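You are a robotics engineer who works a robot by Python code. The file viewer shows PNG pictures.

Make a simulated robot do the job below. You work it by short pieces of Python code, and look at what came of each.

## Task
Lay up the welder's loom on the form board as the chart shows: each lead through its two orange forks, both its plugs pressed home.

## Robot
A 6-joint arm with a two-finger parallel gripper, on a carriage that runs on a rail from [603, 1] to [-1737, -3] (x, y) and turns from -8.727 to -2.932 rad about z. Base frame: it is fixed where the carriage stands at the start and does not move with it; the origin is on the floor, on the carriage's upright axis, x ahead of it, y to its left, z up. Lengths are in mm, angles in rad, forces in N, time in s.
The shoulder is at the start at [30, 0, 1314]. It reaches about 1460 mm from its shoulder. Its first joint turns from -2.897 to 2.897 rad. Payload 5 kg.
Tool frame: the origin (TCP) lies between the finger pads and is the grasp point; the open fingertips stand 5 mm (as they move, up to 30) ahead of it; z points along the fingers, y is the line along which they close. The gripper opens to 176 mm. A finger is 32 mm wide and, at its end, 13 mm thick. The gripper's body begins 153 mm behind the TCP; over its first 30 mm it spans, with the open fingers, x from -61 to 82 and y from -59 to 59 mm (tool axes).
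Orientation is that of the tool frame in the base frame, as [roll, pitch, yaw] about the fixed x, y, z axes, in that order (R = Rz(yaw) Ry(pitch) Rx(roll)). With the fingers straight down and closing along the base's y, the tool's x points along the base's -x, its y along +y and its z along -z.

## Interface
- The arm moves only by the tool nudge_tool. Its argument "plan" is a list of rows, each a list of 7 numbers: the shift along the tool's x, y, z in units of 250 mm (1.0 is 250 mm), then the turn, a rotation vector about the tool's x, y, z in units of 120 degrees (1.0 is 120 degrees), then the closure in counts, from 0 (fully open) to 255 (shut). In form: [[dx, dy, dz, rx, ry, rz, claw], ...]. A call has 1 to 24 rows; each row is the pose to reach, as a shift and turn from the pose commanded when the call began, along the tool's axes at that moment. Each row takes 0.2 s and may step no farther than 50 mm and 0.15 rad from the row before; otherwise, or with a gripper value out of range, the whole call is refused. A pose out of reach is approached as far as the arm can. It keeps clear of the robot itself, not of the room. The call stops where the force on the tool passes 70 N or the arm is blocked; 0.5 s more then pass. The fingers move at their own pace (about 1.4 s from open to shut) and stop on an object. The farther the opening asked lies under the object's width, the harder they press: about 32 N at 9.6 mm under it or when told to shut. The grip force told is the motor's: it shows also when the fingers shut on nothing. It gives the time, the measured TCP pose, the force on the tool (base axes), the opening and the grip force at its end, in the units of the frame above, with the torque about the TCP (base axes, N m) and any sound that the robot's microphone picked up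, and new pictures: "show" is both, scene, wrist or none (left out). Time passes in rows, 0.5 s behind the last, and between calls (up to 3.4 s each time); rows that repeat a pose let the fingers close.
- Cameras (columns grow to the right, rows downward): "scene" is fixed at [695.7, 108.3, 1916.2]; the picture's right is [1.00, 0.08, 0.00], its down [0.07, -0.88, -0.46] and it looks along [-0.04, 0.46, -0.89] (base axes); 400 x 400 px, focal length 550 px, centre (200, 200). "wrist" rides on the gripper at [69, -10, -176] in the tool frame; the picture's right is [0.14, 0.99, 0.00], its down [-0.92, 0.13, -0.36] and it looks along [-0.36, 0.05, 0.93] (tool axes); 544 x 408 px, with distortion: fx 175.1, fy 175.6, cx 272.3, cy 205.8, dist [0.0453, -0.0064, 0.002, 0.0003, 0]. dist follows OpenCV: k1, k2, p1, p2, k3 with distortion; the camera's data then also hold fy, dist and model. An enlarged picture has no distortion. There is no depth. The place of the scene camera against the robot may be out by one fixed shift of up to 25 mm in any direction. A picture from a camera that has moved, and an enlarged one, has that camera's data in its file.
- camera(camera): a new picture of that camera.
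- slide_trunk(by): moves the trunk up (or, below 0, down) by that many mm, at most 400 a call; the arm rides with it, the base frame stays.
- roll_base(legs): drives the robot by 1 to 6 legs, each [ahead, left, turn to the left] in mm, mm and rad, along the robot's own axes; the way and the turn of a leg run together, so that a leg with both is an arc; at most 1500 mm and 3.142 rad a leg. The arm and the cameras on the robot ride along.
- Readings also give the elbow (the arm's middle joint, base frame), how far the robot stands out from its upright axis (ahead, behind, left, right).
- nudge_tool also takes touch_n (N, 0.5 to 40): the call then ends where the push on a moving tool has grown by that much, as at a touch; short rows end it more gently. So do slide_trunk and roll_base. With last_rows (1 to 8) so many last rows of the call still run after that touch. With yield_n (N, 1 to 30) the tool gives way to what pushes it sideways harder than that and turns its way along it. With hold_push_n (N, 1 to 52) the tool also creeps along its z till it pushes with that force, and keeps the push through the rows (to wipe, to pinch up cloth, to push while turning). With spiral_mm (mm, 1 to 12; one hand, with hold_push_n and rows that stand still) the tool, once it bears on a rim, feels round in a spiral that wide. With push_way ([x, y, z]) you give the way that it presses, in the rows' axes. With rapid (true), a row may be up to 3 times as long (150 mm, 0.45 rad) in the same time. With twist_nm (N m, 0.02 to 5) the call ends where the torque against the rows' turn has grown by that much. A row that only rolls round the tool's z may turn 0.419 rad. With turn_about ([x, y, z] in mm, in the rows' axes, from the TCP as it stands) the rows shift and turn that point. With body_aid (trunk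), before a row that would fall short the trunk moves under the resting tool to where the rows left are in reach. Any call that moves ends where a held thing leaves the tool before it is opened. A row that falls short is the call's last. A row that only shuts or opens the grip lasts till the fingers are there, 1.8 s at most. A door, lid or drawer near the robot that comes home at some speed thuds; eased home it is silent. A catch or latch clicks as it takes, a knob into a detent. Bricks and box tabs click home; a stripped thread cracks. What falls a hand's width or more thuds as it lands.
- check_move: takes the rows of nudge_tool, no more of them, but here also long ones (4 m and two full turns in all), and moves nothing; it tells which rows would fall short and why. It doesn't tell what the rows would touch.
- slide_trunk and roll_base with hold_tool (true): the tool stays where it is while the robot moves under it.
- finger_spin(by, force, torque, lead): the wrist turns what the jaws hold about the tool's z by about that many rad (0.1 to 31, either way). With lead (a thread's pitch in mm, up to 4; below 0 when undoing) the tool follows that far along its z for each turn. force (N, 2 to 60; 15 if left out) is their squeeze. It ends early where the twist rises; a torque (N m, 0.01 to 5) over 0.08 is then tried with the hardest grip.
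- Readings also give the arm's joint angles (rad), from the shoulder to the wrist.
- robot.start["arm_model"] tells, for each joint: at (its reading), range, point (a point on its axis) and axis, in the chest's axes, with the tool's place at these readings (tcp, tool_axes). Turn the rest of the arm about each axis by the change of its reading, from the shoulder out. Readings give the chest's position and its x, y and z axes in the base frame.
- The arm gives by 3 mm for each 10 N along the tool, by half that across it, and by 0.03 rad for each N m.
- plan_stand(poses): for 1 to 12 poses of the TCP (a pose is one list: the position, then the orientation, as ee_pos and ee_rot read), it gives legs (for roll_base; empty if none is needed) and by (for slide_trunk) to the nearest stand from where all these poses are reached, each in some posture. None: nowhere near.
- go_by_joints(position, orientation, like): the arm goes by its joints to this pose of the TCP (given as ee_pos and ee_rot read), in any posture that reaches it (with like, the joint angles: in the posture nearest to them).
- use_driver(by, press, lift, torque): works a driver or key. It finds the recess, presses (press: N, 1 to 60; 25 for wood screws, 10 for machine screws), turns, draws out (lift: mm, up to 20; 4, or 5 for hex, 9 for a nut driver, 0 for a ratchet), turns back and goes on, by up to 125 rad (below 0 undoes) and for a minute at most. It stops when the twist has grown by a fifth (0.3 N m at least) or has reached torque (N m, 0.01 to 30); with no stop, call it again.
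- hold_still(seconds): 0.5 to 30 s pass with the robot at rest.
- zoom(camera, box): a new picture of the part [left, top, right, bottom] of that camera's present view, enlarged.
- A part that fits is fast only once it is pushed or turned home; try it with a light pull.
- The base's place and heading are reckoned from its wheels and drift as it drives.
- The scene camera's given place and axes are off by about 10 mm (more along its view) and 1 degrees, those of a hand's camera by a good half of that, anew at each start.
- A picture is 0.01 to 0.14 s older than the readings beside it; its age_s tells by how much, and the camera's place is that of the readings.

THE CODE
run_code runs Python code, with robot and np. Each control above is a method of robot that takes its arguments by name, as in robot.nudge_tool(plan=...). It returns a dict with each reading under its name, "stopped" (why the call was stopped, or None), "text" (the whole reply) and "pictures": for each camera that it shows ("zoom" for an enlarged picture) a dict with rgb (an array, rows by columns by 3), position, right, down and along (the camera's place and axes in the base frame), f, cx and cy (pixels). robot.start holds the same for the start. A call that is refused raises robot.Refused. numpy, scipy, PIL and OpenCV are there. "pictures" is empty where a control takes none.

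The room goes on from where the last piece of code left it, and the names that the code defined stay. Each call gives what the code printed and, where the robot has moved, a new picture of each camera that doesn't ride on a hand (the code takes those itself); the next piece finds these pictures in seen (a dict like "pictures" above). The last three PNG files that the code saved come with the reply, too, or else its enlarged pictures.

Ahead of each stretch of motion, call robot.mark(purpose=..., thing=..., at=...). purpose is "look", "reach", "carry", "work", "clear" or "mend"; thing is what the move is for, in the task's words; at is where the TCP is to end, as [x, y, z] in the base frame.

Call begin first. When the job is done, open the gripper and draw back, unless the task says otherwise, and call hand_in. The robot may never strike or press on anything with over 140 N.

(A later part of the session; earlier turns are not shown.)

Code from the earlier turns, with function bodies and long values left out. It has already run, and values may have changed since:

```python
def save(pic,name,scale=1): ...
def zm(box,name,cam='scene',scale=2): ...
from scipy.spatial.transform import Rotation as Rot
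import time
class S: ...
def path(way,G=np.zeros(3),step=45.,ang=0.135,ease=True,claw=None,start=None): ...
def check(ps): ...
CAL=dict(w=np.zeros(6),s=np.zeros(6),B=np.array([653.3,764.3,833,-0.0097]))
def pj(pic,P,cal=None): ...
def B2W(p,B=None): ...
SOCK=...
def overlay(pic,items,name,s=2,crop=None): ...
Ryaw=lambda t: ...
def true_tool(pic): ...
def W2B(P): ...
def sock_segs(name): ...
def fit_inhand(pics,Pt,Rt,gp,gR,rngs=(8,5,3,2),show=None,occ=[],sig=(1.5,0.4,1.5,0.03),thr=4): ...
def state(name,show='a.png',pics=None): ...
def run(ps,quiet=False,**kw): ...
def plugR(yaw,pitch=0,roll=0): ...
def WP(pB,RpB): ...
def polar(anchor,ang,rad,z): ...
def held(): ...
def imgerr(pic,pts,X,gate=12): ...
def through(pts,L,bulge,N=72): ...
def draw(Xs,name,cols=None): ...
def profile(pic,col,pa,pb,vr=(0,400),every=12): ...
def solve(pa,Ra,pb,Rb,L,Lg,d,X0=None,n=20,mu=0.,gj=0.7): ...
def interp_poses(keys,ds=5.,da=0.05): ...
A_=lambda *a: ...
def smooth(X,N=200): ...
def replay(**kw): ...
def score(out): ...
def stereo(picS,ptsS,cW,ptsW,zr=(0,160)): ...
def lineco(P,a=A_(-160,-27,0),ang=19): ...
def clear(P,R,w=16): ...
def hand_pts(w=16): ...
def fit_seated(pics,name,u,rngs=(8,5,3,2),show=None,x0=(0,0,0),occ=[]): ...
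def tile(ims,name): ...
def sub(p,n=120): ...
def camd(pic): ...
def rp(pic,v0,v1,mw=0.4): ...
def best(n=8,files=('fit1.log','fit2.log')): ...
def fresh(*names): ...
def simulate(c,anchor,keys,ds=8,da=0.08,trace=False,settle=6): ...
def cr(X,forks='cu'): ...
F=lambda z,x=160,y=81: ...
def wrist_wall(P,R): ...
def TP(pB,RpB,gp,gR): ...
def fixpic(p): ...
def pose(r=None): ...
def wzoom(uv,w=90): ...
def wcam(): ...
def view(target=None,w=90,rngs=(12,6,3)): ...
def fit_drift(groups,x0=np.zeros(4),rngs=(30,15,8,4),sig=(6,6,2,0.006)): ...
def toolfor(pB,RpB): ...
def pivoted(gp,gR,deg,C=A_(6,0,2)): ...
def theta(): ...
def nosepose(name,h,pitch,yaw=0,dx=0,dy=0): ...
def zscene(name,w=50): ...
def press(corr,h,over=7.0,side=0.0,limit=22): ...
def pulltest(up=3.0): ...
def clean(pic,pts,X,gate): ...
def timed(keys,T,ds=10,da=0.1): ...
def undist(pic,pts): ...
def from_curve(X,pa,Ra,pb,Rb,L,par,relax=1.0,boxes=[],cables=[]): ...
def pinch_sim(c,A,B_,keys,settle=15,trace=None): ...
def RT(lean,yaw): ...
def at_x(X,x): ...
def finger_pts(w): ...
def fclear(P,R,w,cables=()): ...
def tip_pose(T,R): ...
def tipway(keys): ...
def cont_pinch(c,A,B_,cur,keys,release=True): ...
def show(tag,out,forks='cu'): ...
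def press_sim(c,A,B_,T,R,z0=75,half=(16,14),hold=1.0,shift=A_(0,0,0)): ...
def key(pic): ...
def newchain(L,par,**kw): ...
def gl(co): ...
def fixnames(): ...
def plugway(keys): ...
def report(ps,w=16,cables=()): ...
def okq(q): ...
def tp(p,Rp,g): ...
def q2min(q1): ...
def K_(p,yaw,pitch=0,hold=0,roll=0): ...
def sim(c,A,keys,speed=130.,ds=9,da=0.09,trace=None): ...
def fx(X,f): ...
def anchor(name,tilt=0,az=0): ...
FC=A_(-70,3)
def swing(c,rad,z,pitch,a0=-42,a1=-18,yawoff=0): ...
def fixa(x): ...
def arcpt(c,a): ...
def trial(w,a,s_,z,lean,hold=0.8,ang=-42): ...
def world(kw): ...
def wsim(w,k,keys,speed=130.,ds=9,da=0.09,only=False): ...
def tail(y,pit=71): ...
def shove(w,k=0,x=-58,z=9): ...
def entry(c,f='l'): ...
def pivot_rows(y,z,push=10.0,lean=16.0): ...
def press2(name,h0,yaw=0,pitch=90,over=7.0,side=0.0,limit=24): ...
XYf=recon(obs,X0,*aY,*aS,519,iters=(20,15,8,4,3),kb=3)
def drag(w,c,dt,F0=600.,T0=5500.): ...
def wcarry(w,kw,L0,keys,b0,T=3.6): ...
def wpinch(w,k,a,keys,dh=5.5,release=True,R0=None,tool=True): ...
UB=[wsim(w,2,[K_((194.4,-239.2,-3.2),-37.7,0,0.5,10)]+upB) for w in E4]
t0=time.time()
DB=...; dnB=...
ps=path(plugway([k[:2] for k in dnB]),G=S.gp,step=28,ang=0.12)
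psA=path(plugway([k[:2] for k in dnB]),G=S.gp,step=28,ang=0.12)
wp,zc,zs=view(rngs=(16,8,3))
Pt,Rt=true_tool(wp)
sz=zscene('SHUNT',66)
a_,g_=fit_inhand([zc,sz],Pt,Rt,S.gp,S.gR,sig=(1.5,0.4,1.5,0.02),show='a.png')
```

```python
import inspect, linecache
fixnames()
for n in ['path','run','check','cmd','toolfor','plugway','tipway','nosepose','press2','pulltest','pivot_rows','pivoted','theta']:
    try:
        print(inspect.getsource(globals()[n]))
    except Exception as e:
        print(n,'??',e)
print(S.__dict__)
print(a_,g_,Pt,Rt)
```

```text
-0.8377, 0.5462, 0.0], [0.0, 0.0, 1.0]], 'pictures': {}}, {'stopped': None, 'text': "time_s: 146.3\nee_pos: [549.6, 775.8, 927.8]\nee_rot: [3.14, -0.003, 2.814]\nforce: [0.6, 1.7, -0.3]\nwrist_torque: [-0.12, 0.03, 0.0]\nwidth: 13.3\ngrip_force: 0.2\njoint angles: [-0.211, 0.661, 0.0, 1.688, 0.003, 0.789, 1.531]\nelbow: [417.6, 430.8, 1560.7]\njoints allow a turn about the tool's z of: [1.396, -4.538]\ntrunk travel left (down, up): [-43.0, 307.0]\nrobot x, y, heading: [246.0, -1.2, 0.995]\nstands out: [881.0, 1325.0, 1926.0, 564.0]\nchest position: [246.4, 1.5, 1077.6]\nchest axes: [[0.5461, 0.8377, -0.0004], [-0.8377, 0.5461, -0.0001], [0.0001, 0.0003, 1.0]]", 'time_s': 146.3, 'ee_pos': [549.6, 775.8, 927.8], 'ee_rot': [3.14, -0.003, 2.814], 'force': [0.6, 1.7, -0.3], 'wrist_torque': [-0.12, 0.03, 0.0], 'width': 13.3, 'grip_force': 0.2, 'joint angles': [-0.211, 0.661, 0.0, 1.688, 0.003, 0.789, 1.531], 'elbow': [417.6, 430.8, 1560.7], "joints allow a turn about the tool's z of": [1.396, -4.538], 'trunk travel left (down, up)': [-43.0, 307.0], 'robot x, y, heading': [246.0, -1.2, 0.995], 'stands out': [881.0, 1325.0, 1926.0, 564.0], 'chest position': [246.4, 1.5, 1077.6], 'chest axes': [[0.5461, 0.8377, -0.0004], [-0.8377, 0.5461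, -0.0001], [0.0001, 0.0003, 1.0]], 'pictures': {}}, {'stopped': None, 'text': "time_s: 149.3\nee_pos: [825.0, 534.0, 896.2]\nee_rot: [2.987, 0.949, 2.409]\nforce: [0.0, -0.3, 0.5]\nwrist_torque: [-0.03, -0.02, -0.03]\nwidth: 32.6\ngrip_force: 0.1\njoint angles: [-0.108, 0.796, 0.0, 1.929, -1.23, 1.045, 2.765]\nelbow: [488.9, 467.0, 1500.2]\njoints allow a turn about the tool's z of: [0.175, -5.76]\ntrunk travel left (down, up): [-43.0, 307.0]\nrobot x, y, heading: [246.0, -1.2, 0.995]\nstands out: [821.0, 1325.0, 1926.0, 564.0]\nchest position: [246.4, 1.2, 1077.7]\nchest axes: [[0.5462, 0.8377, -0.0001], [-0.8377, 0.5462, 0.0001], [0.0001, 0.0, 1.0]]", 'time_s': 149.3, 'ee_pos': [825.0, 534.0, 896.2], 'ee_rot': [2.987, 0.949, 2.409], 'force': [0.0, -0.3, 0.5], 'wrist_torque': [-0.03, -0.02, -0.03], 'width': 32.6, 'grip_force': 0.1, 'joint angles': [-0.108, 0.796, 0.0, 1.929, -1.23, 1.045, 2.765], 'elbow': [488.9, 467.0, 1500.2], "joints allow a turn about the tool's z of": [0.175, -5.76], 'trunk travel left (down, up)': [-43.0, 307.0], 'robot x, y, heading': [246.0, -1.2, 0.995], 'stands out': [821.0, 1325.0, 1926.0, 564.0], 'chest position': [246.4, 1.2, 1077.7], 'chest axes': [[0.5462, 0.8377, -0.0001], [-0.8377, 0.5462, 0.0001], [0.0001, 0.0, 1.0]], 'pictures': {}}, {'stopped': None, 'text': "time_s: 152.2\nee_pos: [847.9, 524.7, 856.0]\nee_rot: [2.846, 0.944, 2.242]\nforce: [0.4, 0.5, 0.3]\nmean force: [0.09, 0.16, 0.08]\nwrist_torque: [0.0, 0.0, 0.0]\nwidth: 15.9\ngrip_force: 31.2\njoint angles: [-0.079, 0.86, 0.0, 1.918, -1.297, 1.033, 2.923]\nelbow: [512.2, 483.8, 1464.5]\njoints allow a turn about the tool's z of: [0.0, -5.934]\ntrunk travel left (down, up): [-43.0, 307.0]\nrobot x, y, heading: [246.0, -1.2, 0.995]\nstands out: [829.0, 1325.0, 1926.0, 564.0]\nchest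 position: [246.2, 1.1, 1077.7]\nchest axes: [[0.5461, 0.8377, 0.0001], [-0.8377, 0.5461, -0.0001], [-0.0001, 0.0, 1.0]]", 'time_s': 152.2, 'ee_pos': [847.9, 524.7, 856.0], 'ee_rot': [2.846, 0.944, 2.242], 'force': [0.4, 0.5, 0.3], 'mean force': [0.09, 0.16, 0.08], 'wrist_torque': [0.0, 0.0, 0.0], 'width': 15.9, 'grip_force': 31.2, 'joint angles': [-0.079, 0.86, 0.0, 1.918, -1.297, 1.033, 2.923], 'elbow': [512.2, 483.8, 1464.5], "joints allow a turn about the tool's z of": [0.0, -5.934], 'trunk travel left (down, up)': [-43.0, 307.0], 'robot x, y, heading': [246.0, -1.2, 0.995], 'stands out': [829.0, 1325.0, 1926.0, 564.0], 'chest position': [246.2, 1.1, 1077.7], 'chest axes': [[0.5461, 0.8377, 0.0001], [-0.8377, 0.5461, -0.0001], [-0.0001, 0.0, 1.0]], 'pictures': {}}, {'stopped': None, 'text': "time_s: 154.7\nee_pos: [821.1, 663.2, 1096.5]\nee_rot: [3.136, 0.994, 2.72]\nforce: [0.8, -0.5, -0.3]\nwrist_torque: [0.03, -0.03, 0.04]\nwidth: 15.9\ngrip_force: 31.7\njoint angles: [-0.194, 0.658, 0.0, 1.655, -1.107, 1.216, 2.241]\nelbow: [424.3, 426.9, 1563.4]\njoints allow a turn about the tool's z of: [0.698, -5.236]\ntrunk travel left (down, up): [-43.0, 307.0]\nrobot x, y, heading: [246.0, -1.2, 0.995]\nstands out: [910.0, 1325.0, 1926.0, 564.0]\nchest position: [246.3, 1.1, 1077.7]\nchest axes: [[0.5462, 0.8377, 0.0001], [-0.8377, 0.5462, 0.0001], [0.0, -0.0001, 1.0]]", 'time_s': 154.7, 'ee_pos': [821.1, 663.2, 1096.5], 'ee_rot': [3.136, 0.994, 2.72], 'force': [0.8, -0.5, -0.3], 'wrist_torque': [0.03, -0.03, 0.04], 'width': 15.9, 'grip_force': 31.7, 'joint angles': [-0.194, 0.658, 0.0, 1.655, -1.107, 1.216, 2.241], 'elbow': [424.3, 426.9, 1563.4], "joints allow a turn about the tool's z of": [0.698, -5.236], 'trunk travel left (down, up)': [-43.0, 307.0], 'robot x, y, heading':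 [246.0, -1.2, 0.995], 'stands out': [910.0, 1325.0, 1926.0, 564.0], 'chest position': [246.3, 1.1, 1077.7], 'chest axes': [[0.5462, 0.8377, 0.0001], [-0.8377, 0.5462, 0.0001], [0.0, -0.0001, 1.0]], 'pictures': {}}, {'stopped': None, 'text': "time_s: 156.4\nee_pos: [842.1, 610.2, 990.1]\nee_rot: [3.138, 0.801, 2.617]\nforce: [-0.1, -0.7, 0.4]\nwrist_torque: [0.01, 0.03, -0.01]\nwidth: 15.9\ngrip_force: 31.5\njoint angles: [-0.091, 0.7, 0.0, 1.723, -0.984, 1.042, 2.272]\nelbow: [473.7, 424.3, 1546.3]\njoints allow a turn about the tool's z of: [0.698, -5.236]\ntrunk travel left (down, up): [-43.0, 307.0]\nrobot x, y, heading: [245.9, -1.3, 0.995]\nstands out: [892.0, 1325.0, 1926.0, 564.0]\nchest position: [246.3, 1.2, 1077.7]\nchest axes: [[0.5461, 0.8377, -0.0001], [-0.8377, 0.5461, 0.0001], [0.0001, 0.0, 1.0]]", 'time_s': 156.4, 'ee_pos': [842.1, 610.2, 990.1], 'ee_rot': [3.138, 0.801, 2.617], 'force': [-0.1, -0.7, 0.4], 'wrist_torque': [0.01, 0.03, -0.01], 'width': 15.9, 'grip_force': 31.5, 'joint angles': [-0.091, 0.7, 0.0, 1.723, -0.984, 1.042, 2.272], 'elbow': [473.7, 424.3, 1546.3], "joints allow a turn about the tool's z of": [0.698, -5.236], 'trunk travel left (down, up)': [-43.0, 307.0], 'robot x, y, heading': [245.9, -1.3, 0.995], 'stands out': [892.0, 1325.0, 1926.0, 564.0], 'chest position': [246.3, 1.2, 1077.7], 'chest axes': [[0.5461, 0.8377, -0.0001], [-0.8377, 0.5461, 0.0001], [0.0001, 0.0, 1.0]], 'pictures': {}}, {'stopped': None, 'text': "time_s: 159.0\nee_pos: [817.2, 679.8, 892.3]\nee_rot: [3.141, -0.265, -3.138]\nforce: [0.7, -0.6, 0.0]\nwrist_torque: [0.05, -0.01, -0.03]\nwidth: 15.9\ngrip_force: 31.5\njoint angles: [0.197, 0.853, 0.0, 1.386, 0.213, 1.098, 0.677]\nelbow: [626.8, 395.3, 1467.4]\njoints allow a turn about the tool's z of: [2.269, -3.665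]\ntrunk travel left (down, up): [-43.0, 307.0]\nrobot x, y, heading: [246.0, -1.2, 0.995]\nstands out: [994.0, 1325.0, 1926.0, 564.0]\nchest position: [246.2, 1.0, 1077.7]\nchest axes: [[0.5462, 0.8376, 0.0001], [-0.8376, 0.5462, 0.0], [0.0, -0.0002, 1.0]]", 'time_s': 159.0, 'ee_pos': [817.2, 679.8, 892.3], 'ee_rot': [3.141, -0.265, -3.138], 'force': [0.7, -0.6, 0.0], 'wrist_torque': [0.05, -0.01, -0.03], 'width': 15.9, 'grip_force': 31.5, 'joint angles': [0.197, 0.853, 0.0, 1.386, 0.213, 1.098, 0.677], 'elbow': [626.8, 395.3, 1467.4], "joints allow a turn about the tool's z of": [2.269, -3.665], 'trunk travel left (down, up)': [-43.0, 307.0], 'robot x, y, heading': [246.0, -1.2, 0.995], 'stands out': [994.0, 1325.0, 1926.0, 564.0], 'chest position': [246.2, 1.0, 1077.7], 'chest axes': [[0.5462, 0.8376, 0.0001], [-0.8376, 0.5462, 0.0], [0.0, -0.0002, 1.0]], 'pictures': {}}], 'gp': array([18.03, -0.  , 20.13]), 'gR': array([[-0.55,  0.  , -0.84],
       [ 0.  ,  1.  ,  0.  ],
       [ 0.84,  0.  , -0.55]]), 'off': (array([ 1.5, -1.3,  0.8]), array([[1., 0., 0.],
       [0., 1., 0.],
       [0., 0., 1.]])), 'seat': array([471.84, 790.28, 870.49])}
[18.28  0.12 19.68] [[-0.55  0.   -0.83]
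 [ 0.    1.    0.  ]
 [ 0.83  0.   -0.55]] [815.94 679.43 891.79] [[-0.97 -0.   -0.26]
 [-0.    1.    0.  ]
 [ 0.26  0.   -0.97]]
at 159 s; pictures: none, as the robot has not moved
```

```python
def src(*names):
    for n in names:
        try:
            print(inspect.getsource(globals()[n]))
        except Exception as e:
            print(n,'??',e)
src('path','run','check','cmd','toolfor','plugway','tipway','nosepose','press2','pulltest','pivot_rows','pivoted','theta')
print([k for k in S.__dict__])
```

```text
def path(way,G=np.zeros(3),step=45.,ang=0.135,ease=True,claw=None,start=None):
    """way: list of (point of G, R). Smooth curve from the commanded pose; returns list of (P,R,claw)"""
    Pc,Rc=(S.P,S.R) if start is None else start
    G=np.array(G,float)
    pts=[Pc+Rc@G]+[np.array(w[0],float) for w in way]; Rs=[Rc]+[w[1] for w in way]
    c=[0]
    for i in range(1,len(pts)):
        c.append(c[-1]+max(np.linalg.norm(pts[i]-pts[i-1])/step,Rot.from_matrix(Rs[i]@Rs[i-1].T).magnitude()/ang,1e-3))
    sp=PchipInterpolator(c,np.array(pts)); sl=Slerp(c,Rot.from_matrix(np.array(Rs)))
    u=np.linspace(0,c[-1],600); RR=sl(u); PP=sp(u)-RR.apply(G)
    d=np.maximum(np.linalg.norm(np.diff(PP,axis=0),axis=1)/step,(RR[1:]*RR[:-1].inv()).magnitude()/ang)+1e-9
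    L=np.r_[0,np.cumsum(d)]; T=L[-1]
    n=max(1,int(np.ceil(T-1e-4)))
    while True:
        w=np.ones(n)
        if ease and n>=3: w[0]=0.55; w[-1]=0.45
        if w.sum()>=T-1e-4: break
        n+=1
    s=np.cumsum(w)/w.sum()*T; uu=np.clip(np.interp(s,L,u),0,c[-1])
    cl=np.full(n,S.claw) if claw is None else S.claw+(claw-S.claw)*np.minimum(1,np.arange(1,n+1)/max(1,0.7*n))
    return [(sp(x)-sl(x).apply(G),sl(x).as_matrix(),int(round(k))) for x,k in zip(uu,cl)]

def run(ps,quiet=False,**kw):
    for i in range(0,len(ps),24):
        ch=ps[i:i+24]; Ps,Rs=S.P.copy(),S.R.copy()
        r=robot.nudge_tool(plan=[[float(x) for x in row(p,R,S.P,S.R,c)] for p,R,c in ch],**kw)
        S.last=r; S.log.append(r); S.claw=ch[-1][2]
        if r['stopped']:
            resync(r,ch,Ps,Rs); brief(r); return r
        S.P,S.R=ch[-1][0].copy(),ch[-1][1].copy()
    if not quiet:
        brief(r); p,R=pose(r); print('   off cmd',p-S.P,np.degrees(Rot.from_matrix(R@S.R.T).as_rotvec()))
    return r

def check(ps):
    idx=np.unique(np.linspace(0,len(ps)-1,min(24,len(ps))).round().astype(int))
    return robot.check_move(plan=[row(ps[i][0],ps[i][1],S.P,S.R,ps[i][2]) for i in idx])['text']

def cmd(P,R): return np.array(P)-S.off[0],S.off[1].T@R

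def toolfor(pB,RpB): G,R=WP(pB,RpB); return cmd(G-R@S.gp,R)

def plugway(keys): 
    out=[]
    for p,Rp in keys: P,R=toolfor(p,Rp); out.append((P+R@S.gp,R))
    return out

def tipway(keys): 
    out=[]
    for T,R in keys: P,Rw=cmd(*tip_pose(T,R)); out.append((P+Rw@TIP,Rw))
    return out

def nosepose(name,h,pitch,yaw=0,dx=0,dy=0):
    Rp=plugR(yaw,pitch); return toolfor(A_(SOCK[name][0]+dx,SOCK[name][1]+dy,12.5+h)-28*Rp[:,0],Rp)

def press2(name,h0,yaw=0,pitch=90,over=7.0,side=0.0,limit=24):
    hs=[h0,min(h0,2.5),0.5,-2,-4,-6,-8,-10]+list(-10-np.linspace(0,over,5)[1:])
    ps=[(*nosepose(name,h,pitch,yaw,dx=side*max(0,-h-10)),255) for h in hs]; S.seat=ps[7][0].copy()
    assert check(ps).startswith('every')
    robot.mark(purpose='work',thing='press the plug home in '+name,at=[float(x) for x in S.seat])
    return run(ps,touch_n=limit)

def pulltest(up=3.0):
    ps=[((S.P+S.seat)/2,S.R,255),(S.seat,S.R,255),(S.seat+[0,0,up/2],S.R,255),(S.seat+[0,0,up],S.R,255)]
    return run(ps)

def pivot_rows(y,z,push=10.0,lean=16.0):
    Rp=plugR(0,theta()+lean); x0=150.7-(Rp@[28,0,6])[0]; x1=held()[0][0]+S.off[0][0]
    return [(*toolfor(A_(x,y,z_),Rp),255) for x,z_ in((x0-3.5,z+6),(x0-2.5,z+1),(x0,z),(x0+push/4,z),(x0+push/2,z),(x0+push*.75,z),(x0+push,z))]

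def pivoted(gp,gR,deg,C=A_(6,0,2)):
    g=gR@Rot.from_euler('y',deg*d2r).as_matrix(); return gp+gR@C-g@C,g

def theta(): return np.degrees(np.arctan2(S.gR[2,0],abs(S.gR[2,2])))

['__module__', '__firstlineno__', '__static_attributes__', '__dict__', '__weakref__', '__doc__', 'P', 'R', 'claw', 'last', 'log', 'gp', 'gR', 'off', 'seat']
at 159 s; pictures: none, as the robot has not moved
```

```python
S.gp,S.gR=a_,g_; S.off=(Pt-S.P,Rt@S.R.T)
print(S.off[0], theta(), held()[0])
ps=pivot_rows(-84,33.5,11.0)
report(ps)
for P,R,c in ps: print(W2B(P+S.off[0]+R@S.gp).round(1))
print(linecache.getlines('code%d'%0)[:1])
import glob
ks=[k for k in linecache.cache if k.startswith('code')]
print(ks[-5:])
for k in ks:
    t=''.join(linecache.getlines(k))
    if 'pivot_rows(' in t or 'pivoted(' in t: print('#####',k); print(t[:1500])
```

```text
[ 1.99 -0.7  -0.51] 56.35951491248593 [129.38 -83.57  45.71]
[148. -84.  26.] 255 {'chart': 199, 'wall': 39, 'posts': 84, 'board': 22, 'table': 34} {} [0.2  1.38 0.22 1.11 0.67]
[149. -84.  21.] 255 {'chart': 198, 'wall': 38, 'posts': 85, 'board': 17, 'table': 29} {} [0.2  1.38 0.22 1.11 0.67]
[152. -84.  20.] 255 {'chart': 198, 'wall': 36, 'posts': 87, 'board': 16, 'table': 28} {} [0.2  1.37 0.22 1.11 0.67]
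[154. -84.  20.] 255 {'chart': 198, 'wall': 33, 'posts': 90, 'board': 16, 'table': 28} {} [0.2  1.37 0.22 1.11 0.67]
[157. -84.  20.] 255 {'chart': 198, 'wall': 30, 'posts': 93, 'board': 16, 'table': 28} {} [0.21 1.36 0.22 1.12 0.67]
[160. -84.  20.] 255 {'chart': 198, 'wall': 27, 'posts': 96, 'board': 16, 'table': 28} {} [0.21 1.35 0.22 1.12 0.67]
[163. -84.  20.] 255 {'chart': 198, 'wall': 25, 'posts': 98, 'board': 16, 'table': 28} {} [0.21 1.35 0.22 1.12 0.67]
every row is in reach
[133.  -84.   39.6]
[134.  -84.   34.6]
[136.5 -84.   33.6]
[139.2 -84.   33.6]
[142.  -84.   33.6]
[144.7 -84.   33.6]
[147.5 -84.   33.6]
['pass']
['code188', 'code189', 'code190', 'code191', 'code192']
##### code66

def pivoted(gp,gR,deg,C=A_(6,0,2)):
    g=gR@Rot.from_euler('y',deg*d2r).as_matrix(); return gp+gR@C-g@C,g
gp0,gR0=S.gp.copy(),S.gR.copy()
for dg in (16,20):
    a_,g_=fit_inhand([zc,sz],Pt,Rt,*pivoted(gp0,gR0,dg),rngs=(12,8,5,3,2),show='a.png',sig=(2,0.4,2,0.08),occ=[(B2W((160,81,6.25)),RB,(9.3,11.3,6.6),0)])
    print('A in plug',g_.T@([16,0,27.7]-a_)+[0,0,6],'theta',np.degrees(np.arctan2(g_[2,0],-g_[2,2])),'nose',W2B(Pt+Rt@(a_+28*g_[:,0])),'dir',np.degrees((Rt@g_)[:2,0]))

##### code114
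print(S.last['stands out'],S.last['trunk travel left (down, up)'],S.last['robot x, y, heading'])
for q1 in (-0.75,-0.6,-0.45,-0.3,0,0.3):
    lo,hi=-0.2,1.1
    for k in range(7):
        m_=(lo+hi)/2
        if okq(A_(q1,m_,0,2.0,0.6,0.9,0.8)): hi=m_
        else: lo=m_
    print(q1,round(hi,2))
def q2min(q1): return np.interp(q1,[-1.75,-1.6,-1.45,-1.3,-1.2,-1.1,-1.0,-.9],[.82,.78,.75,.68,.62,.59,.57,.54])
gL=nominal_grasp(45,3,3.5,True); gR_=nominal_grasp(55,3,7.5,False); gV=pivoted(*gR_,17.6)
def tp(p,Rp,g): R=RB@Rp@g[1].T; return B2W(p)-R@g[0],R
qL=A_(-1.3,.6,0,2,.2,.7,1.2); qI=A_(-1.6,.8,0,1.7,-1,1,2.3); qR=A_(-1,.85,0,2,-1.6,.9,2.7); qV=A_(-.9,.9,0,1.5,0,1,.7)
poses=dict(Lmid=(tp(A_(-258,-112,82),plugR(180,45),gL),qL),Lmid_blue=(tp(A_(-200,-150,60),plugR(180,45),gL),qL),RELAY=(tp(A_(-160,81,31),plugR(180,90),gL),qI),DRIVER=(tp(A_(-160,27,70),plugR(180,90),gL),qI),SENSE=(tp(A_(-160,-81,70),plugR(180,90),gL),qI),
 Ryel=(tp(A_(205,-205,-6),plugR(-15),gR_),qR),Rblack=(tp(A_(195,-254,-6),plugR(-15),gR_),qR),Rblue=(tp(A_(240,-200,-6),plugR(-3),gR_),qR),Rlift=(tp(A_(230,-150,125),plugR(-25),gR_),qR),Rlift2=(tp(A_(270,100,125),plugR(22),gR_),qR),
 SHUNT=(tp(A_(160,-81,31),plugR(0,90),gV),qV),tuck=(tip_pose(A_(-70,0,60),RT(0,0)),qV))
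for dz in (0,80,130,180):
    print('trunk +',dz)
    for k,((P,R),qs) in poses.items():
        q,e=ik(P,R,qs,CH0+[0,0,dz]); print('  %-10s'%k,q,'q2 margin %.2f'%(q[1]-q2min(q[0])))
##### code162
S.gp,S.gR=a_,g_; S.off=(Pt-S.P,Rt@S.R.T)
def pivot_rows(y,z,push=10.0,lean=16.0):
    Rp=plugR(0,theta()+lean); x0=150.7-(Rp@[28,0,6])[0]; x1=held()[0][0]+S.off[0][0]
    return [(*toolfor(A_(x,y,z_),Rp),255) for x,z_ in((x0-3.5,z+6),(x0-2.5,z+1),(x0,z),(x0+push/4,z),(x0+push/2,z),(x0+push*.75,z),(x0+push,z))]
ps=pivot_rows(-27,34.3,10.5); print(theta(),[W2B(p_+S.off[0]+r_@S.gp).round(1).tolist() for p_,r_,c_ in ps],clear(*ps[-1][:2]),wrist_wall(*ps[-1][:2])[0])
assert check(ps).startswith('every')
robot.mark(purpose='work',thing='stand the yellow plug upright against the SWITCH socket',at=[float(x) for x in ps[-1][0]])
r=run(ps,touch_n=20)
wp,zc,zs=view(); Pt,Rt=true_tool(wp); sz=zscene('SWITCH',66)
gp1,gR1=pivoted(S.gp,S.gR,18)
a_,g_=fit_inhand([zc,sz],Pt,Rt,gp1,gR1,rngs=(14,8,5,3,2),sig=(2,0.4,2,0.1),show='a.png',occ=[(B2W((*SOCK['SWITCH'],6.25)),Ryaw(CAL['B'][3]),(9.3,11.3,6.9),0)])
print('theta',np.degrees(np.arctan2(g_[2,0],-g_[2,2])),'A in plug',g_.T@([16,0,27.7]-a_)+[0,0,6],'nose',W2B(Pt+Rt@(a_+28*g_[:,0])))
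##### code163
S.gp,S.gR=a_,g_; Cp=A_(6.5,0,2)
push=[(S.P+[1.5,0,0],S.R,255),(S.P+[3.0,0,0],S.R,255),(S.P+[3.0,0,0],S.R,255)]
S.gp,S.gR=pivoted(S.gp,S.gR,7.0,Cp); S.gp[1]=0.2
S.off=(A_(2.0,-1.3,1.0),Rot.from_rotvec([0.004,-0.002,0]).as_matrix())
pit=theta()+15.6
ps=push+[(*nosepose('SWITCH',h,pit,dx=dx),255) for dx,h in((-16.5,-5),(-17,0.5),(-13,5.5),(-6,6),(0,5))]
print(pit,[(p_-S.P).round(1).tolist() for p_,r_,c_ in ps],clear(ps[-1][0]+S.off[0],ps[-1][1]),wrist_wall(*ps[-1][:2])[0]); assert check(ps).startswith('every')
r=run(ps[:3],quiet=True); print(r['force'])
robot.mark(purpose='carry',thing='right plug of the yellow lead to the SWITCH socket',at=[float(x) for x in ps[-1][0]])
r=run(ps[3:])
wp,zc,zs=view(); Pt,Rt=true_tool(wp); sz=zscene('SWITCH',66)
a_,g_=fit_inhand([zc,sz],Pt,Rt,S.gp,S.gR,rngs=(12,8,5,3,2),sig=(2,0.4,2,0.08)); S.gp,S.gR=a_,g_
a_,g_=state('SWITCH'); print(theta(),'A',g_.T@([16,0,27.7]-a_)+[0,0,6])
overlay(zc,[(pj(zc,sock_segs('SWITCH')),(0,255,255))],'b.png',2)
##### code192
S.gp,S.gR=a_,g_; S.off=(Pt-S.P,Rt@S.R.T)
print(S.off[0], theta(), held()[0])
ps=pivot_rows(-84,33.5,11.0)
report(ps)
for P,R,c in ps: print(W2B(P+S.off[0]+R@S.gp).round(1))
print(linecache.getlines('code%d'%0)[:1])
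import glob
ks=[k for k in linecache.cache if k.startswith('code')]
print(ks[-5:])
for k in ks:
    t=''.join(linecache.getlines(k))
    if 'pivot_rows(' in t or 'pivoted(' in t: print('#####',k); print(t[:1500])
at 159 s; pictures: scene
```

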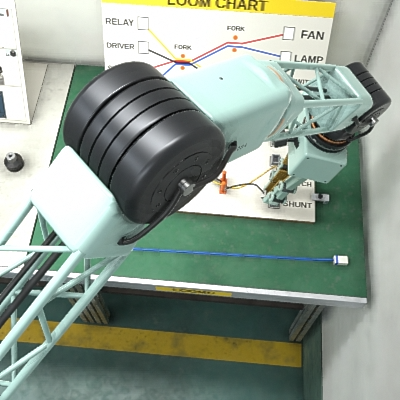

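```python
ps=pivot_rows(-83.5,33.5,12.5)
assert check(ps).startswith('every')
robot.mark(purpose='work',thing='stand the black plug upright against the SHUNT socket',at=[float(x) for x in ps[-1][0]])
r=run(ps,touch_n=20)
wp,zc,zs=view(); Pt,Rt=true_tool(wp); sz=zscene('SHUNT',66)
gp1,gR1=pivoted(S.gp,S.gR,18)
a_,g_=fit_inhand([zc,sz],Pt,Rt,gp1,gR1,rngs=(14,8,5,3,2),sig=(2,0.4,2,0.1),show='a.png',occ=[(B2W((*SOCK['SHUNT'],6.25)),Ryaw(CAL['B'][3]),(9.3,11.3,6.9),0)])
print('theta',np.degrees(np.arctan2(g_[2,0],-g_[2,2])),'A in plug',g_.T@([16,0,27.7]-a_)+[0,0,6],'nose',W2B(Pt+Rt@(a_+28*g_[:,0])))
```

```text
t 160.8 pos [831.8, 679.7, 882.0] rot [3.141, -0.296, -3.139] F [-7.9, -0.4, 1.4] M [0.02, 0.3, 0.01] w 15.9 gf 31.6 q [0.216, 0.892, 0.0, 1.333, 0.227, 1.141, 0.656] | stopped: None
    {"joints allow a turn about the tool's z of": [2.269, -3.665]}
   off cmd [ 0.05 -1.22  0.71] [0.2  0.83 0.1 ]
view: n 232 med 0.1 inl 1.0 dv [ 0.5  -0.01 -0.04 -0.37 -0.95  0.91]
true-cmd [ 0.04 -1.82  0.67] [ 6.43 14.66  2.03] true-read [-0.01 -0.6  -0.04]
in hand: change [ 0.18  0.28 -0.69] -0.37 deg [(137, np.float64(0.45)), (159, np.float64(0.81))]
theta 73.9924453753982 A in plug [ 9.96 -0.41  4.2 ] nose [148.14 -84.23   8.66]
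at 161 s; pictures: scene, a.png
```

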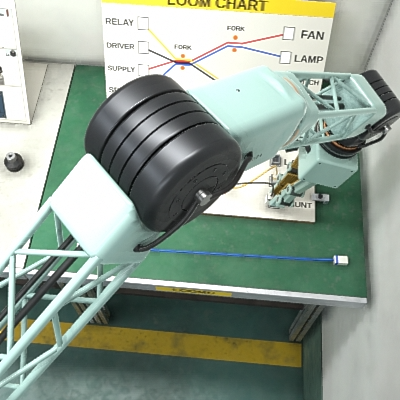

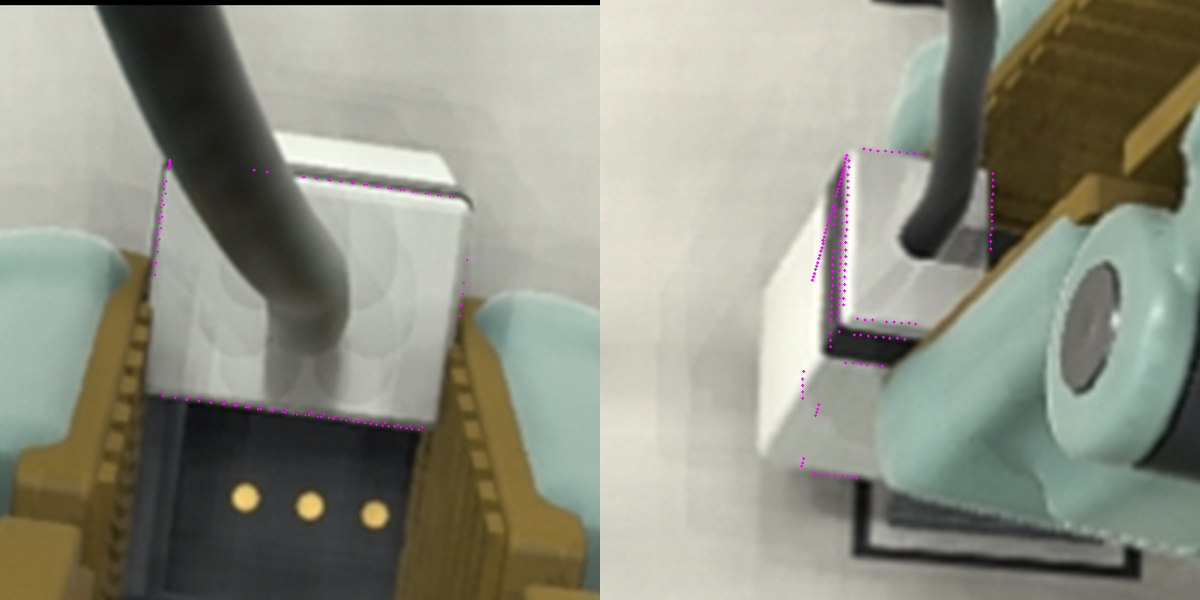

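```python
for dg in (22,26,30):
    gp1,gR1=pivoted(S.gp,S.gR,dg)
    a_,g_=fit_inhand([zc,sz],Pt,Rt,gp1,gR1,rngs=(14,8,5,3,2),sig=(2,0.4,2,0.1),show='a%d.png'%dg,occ=[(B2W((*SOCK['SHUNT'],6.25)),Ryaw(CAL['B'][3]),(9.3,11.3,6.9),0)])
    print('theta',np.degrees(np.arctan2(g_[2,0],-g_[2,2])),'A in plug',g_.T@([16,0,27.7]-a_)+[0,0,6],'nose',W2B(Pt+Rt@(a_+28*g_[:,0])),'rear',W2B(Pt+Rt@a_))
```

```text
in hand: change [0.34 0.42 0.05] -0.75 deg [(193, np.float64(0.43)), (176, np.float64(0.9))]
theta 77.60516823579913 A in plug [ 9.51 -0.54  4.73] nose [146.44 -84.09   8.19] rear [148.67 -84.19  36.1 ]
in hand: change [ 1.   -0.13 -0.75] -3.1 deg [(196, np.float64(0.59)), (172, np.float64(0.9))]
theta 79.26132613271197 A in plug [10.58  0.01  5.08] nose [145.67 -84.65   9.31] rear [148.71 -84.74  37.14]
in hand: change [ 1.45 -0.14 -0.68] -7.1 deg [(201, np.float64(0.67)), (173, np.float64(0.87))]
theta 79.25899035363014 A in plug [10.7   0.02  5.11] nose [145.65 -84.66   9.43] rear [148.69 -84.76  37.26]
at 161 s; pictures: a22.png, a26.png, a30.png
```

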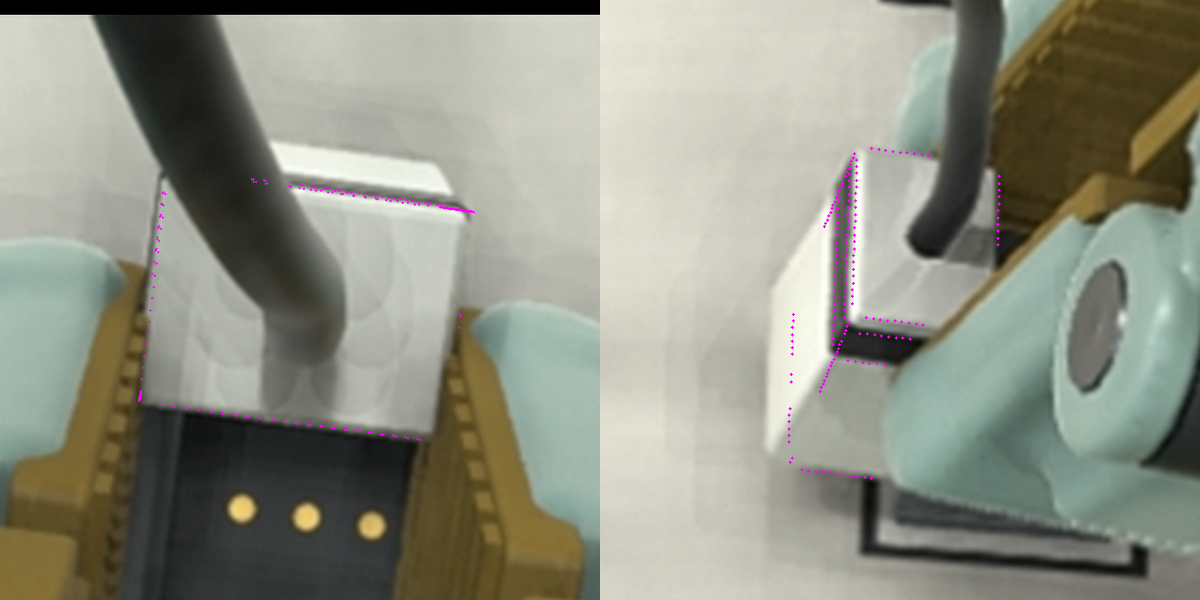

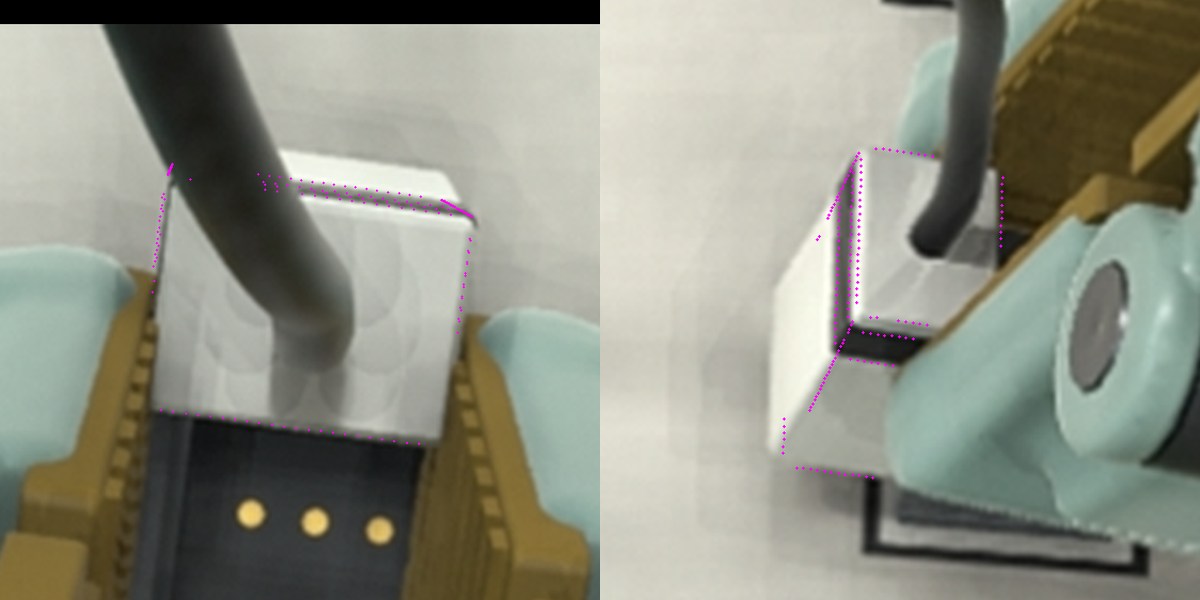

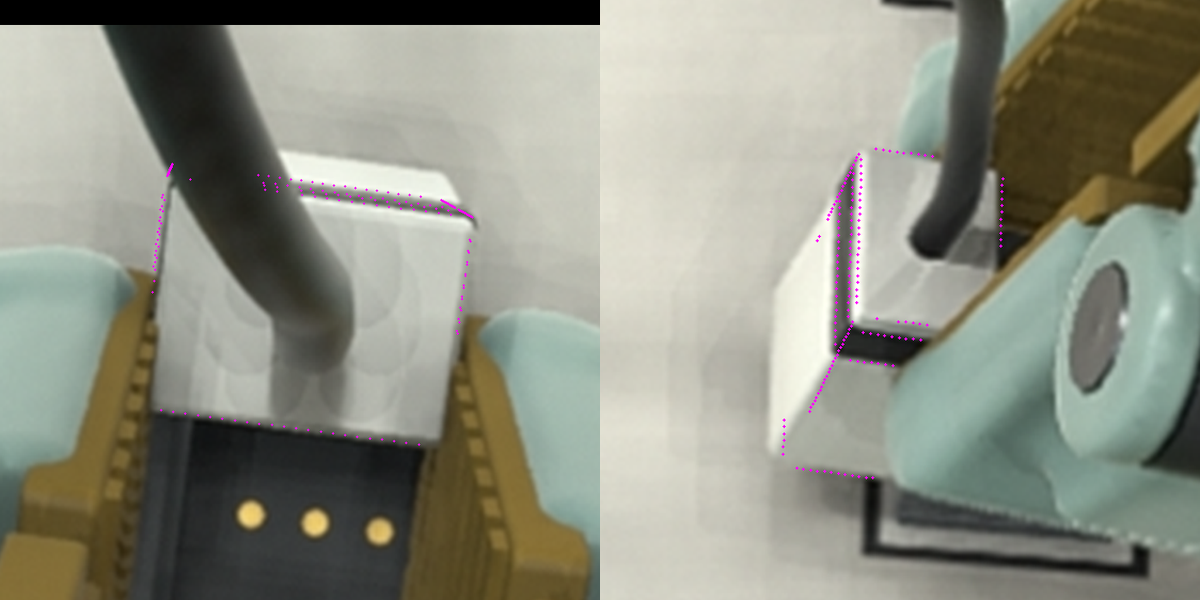

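```python
S.gp,S.gR=pivoted(a_,g_,1.5); S.gp[1]=0.2
S.off=(A_(1.8,-1.0,0.3),Rot.from_rotvec([0.003,0.0,0]).as_matrix())
print(theta())
ps=[(*nosepose('SHUNT',h,pt,dx=dx),255) for dx,h,pt in((-16.5,-3.5,96),(-17,1.5,94.5),(-13,6,92.5),(-6,6,91),(0,5,90))]
print([(p_-S.P).round(1).tolist() for p_,r_,c_ in ps]); report(ps)
robot.mark(purpose='carry',thing='right plug of the black lead to the SHUNT socket',at=[float(x) for x in ps[-1][0]])
r=run(ps)
wp,zc,zs=view(); Pt,Rt=true_tool(wp); sz=zscene('SHUNT',66)
a_,g_=fit_inhand([zc,sz],Pt,Rt,S.gp,S.gR,rngs=(12,8,5,3,2),sig=(2,0.4,2,0.08)); S.gp,S.gR=a_,g_
a_,g_=state('SHUNT'); print(theta(),'A',g_.T@([16,0,27.7]-a_)+[0,0,6])
overlay(zc,[(pj(zc,sock_segs('SHUNT')),(0,255,255))],'b.png',2)
```

```text
80.75899035363014
[[-4.5, 2.7, 0.6], [-6.1, 2.7, 6.2], [-3.5, 2.7, 11.4], [2.4, 2.7, 12.0], [7.7, 2.7, 11.3]]
[160. -81.  22.] 255 {'chart': 195, 'wall': 33, 'posts': 95, 'board': 17, 'table': 29} {} [0.2  1.36 0.21 1.11 0.68]
[159. -81.  27.] 255 {'chart': 197, 'wall': 44, 'posts': 94, 'board': 23, 'table': 35} {} [0.19 1.38 0.19 1.08 0.69]
[163. -81.  32.] 255 {'chart': 199, 'wall': 48, 'posts': 98, 'board': 29, 'table': 41} {} [0.19 1.39 0.17 1.06 0.71]
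[169. -81.  33.] 255 {'chart': 199, 'wall': 47, 'posts': 104, 'board': 30, 'table': 42} {} [0.19 1.4  0.15 1.04 0.72]
[175. -81.  32.] 255 {'chart': 199, 'wall': 46, 'posts': 110, 'board': 29, 'table': 41} {} [0.18 1.4  0.13 1.02 0.73]
every row is in reach
t 162.5 pos [841.4, 682.4, 892.4] rot [-3.141, -0.164, -3.14] F [-0.1, 0.2, -0.3] M [-0.04, 0.03, -0.02] w 15.9 gf 31.5 q [0.188, 0.841, 0.0, 1.395, 0.134, 1.025, 0.728] | stopped: None
    {"joints allow a turn about the tool's z of": [2.269, -3.665]}
   off cmd [ 1.98 -1.26 -0.21] [0.14 0.16 0.02]
view: n 327 med 0.11 inl 0.92 dv [-0.71  0.43 -2.07 -1.15  5.4   3.8 ]
true-cmd [ 1.5  -1.31  0.75] [ 7.49 -0.98 -3.6 ] true-read [-0.47 -0.05  0.96]
in hand: change [-0.05 -0.35  0.28] 2.17 deg [(174, np.float64(0.52)), (204, np.float64(0.5))]
in hand: change [ 0.01 -0.02 -0.05] -0.0 deg [(174, np.float64(0.5)), (203, np.float64(0.5))]
nose rel socket rim [-1.31 -0.42  5.21] dir [-2.11  0.26]
82.93270823266096 A [10.55  0.17  5.63]
at 163 s; pictures: scene, a.png, b.png
```

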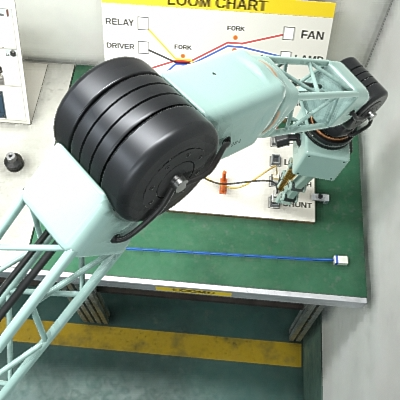

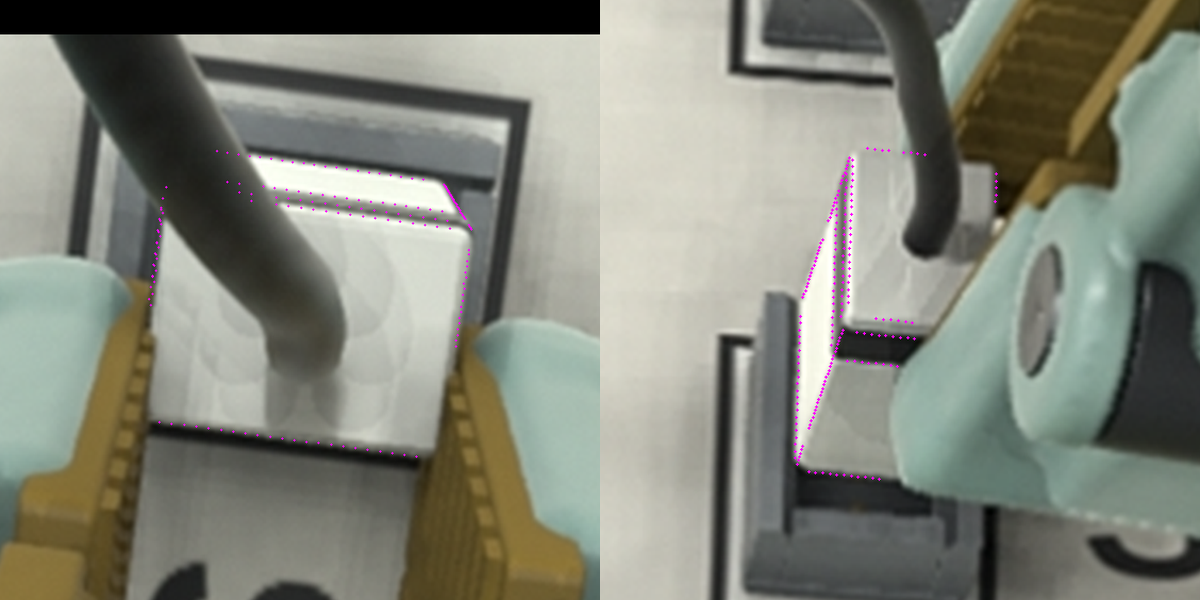

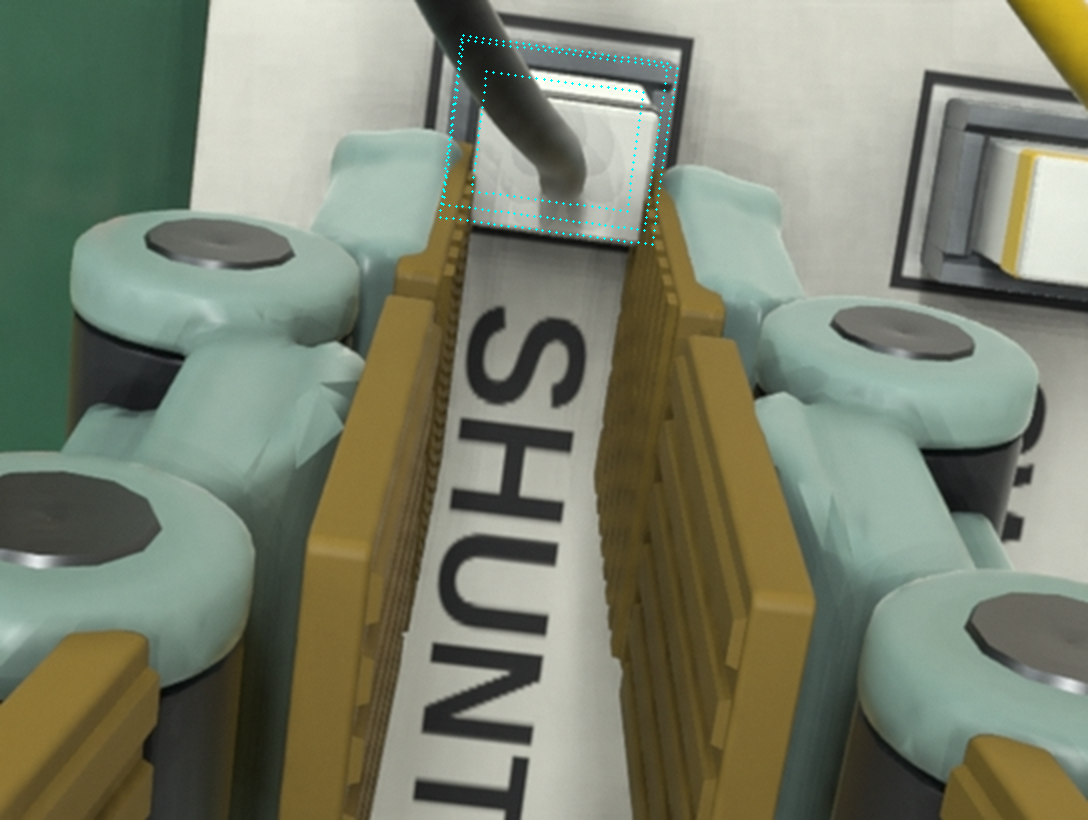

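```python
S.gp,S.gR=a_,g_; S.off=(Pt-S.P,Rt@S.R.T)
r=press2('SHUNT',3.8,side=-0.05,over=7.5)
print(r['text'].split('\n')[0:12])
wp,zc,zs=view(); Pt,Rt=true_tool(wp); sz=zscene('SHUNT',66)
a_,g_=state('SHUNT')
```

```text
t 165.1 pos [841.3, 682.7, 878.2] rot [-3.135, -0.128, -3.134] F [-0.2, -2.2, 19.3] M [-0.07, 0.29, 0.01] w 15.9 gf 31.3 q [0.176, 0.845, 0.0, 1.417, 0.106, 0.974, 0.742] | stopped: None
    {"joints allow a turn about the tool's z of": [2.269, -3.665], 'heard': 'snap'}
   off cmd [ 2.51 -1.64  7.58] [0.05 0.21 0.2 ]
['time_s: 165.1', 'ee_pos: [841.3, 682.7, 878.2]', 'ee_rot: [-3.135, -0.128, -3.134]', 'force: [-0.2, -2.2, 19.3]', 'wrist_torque: [-0.07, 0.29, 0.01]', 'width: 15.9', 'grip_force: 31.3', 'joint angles: [0.176, 0.845, 0.0, 1.417, 0.106, 0.974, 0.742]', 'elbow: [615.4, 400.9, 1475.7]', "joints allow a turn about the tool's z of: [2.269, -3.665]", 'trunk travel left (down, up): [-43.0, 307.0]', 'robot x, y, heading: [246.0, -1.2, 0.995]']
view: n 280 med 0.18 inl 0.94 dv [-1.36 -1.23 -0.51  0.93  4.03  1.83]
true-cmd [ 2.25 -1.46  8.85] [7.42 2.28 2.78] true-read [-0.26  0.18  1.27]
in hand: change [-0.08  0.04 -0.02] -4.99 deg [(181, np.float64(0.44)), (131, np.float64(0.49))]
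nose rel socket rim [ 2.76 -0.22 -9.24] dir [4.8  0.03]
at 165 s; pictures: scene, a.png
```

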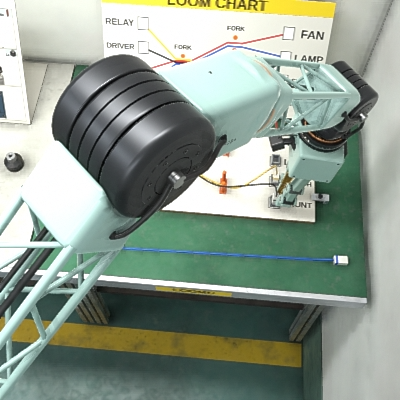

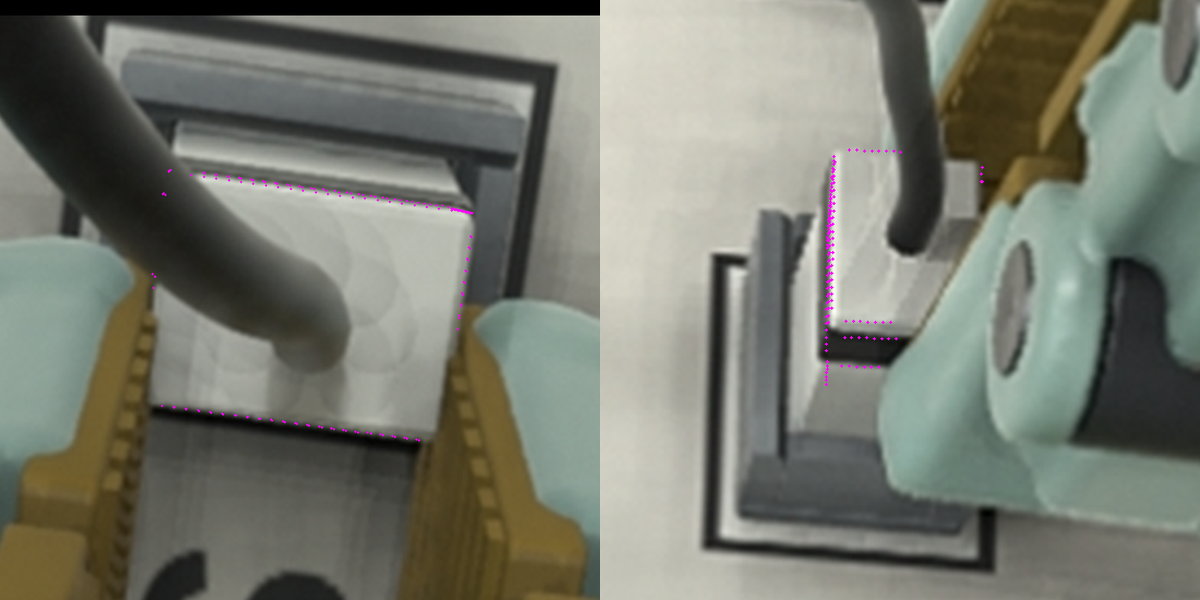

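```python
r=pulltest(3.0)
print(r['force'],r['ee_pos'])
wp,zc,zs=view(); Pt,Rt=true_tool(wp); sz=zscene('SHUNT',66)
a_,g_=state('SHUNT')
save(wp,'b.png',2)
wpSH=wp
```

```text
t 166.1 pos [841.0, 682.5, 878.6] rot [-3.139, -0.119, -3.135] F [0.7, 1.1, -5.4] M [0.02, -0.06, -0.06] w 15.9 gf 31.6 q [0.176, 0.84, 0.0, 1.428, 0.103, 0.962, 0.747] | stopped: None
    {"joints allow a turn about the tool's z of": [2.269, -3.665]}
   off cmd [ 1.84 -1.84 -2.52] [ 0.28 -0.31  0.11]
[0.7, 1.1, -5.4] [841.0, 682.5, 878.6]
view: n 264 med 0.16 inl 0.94 dv [-1.48 -0.81 -0.73 -1.03  3.84  1.45]
true-cmd [ 1.49 -1.67 -1.28] [10.97 -7.29  0.94] true-read [-0.35  0.17  1.24]
in hand: change [-0.15  0.13  0.29] -5.23 deg [(184, np.float64(0.31)), (134, np.float64(0.35))]
nose rel socket rim [ 2.93 -0.15 -9.32] dir [5.59 0.23]
at 166 s; pictures: scene, a.png, b.png
```

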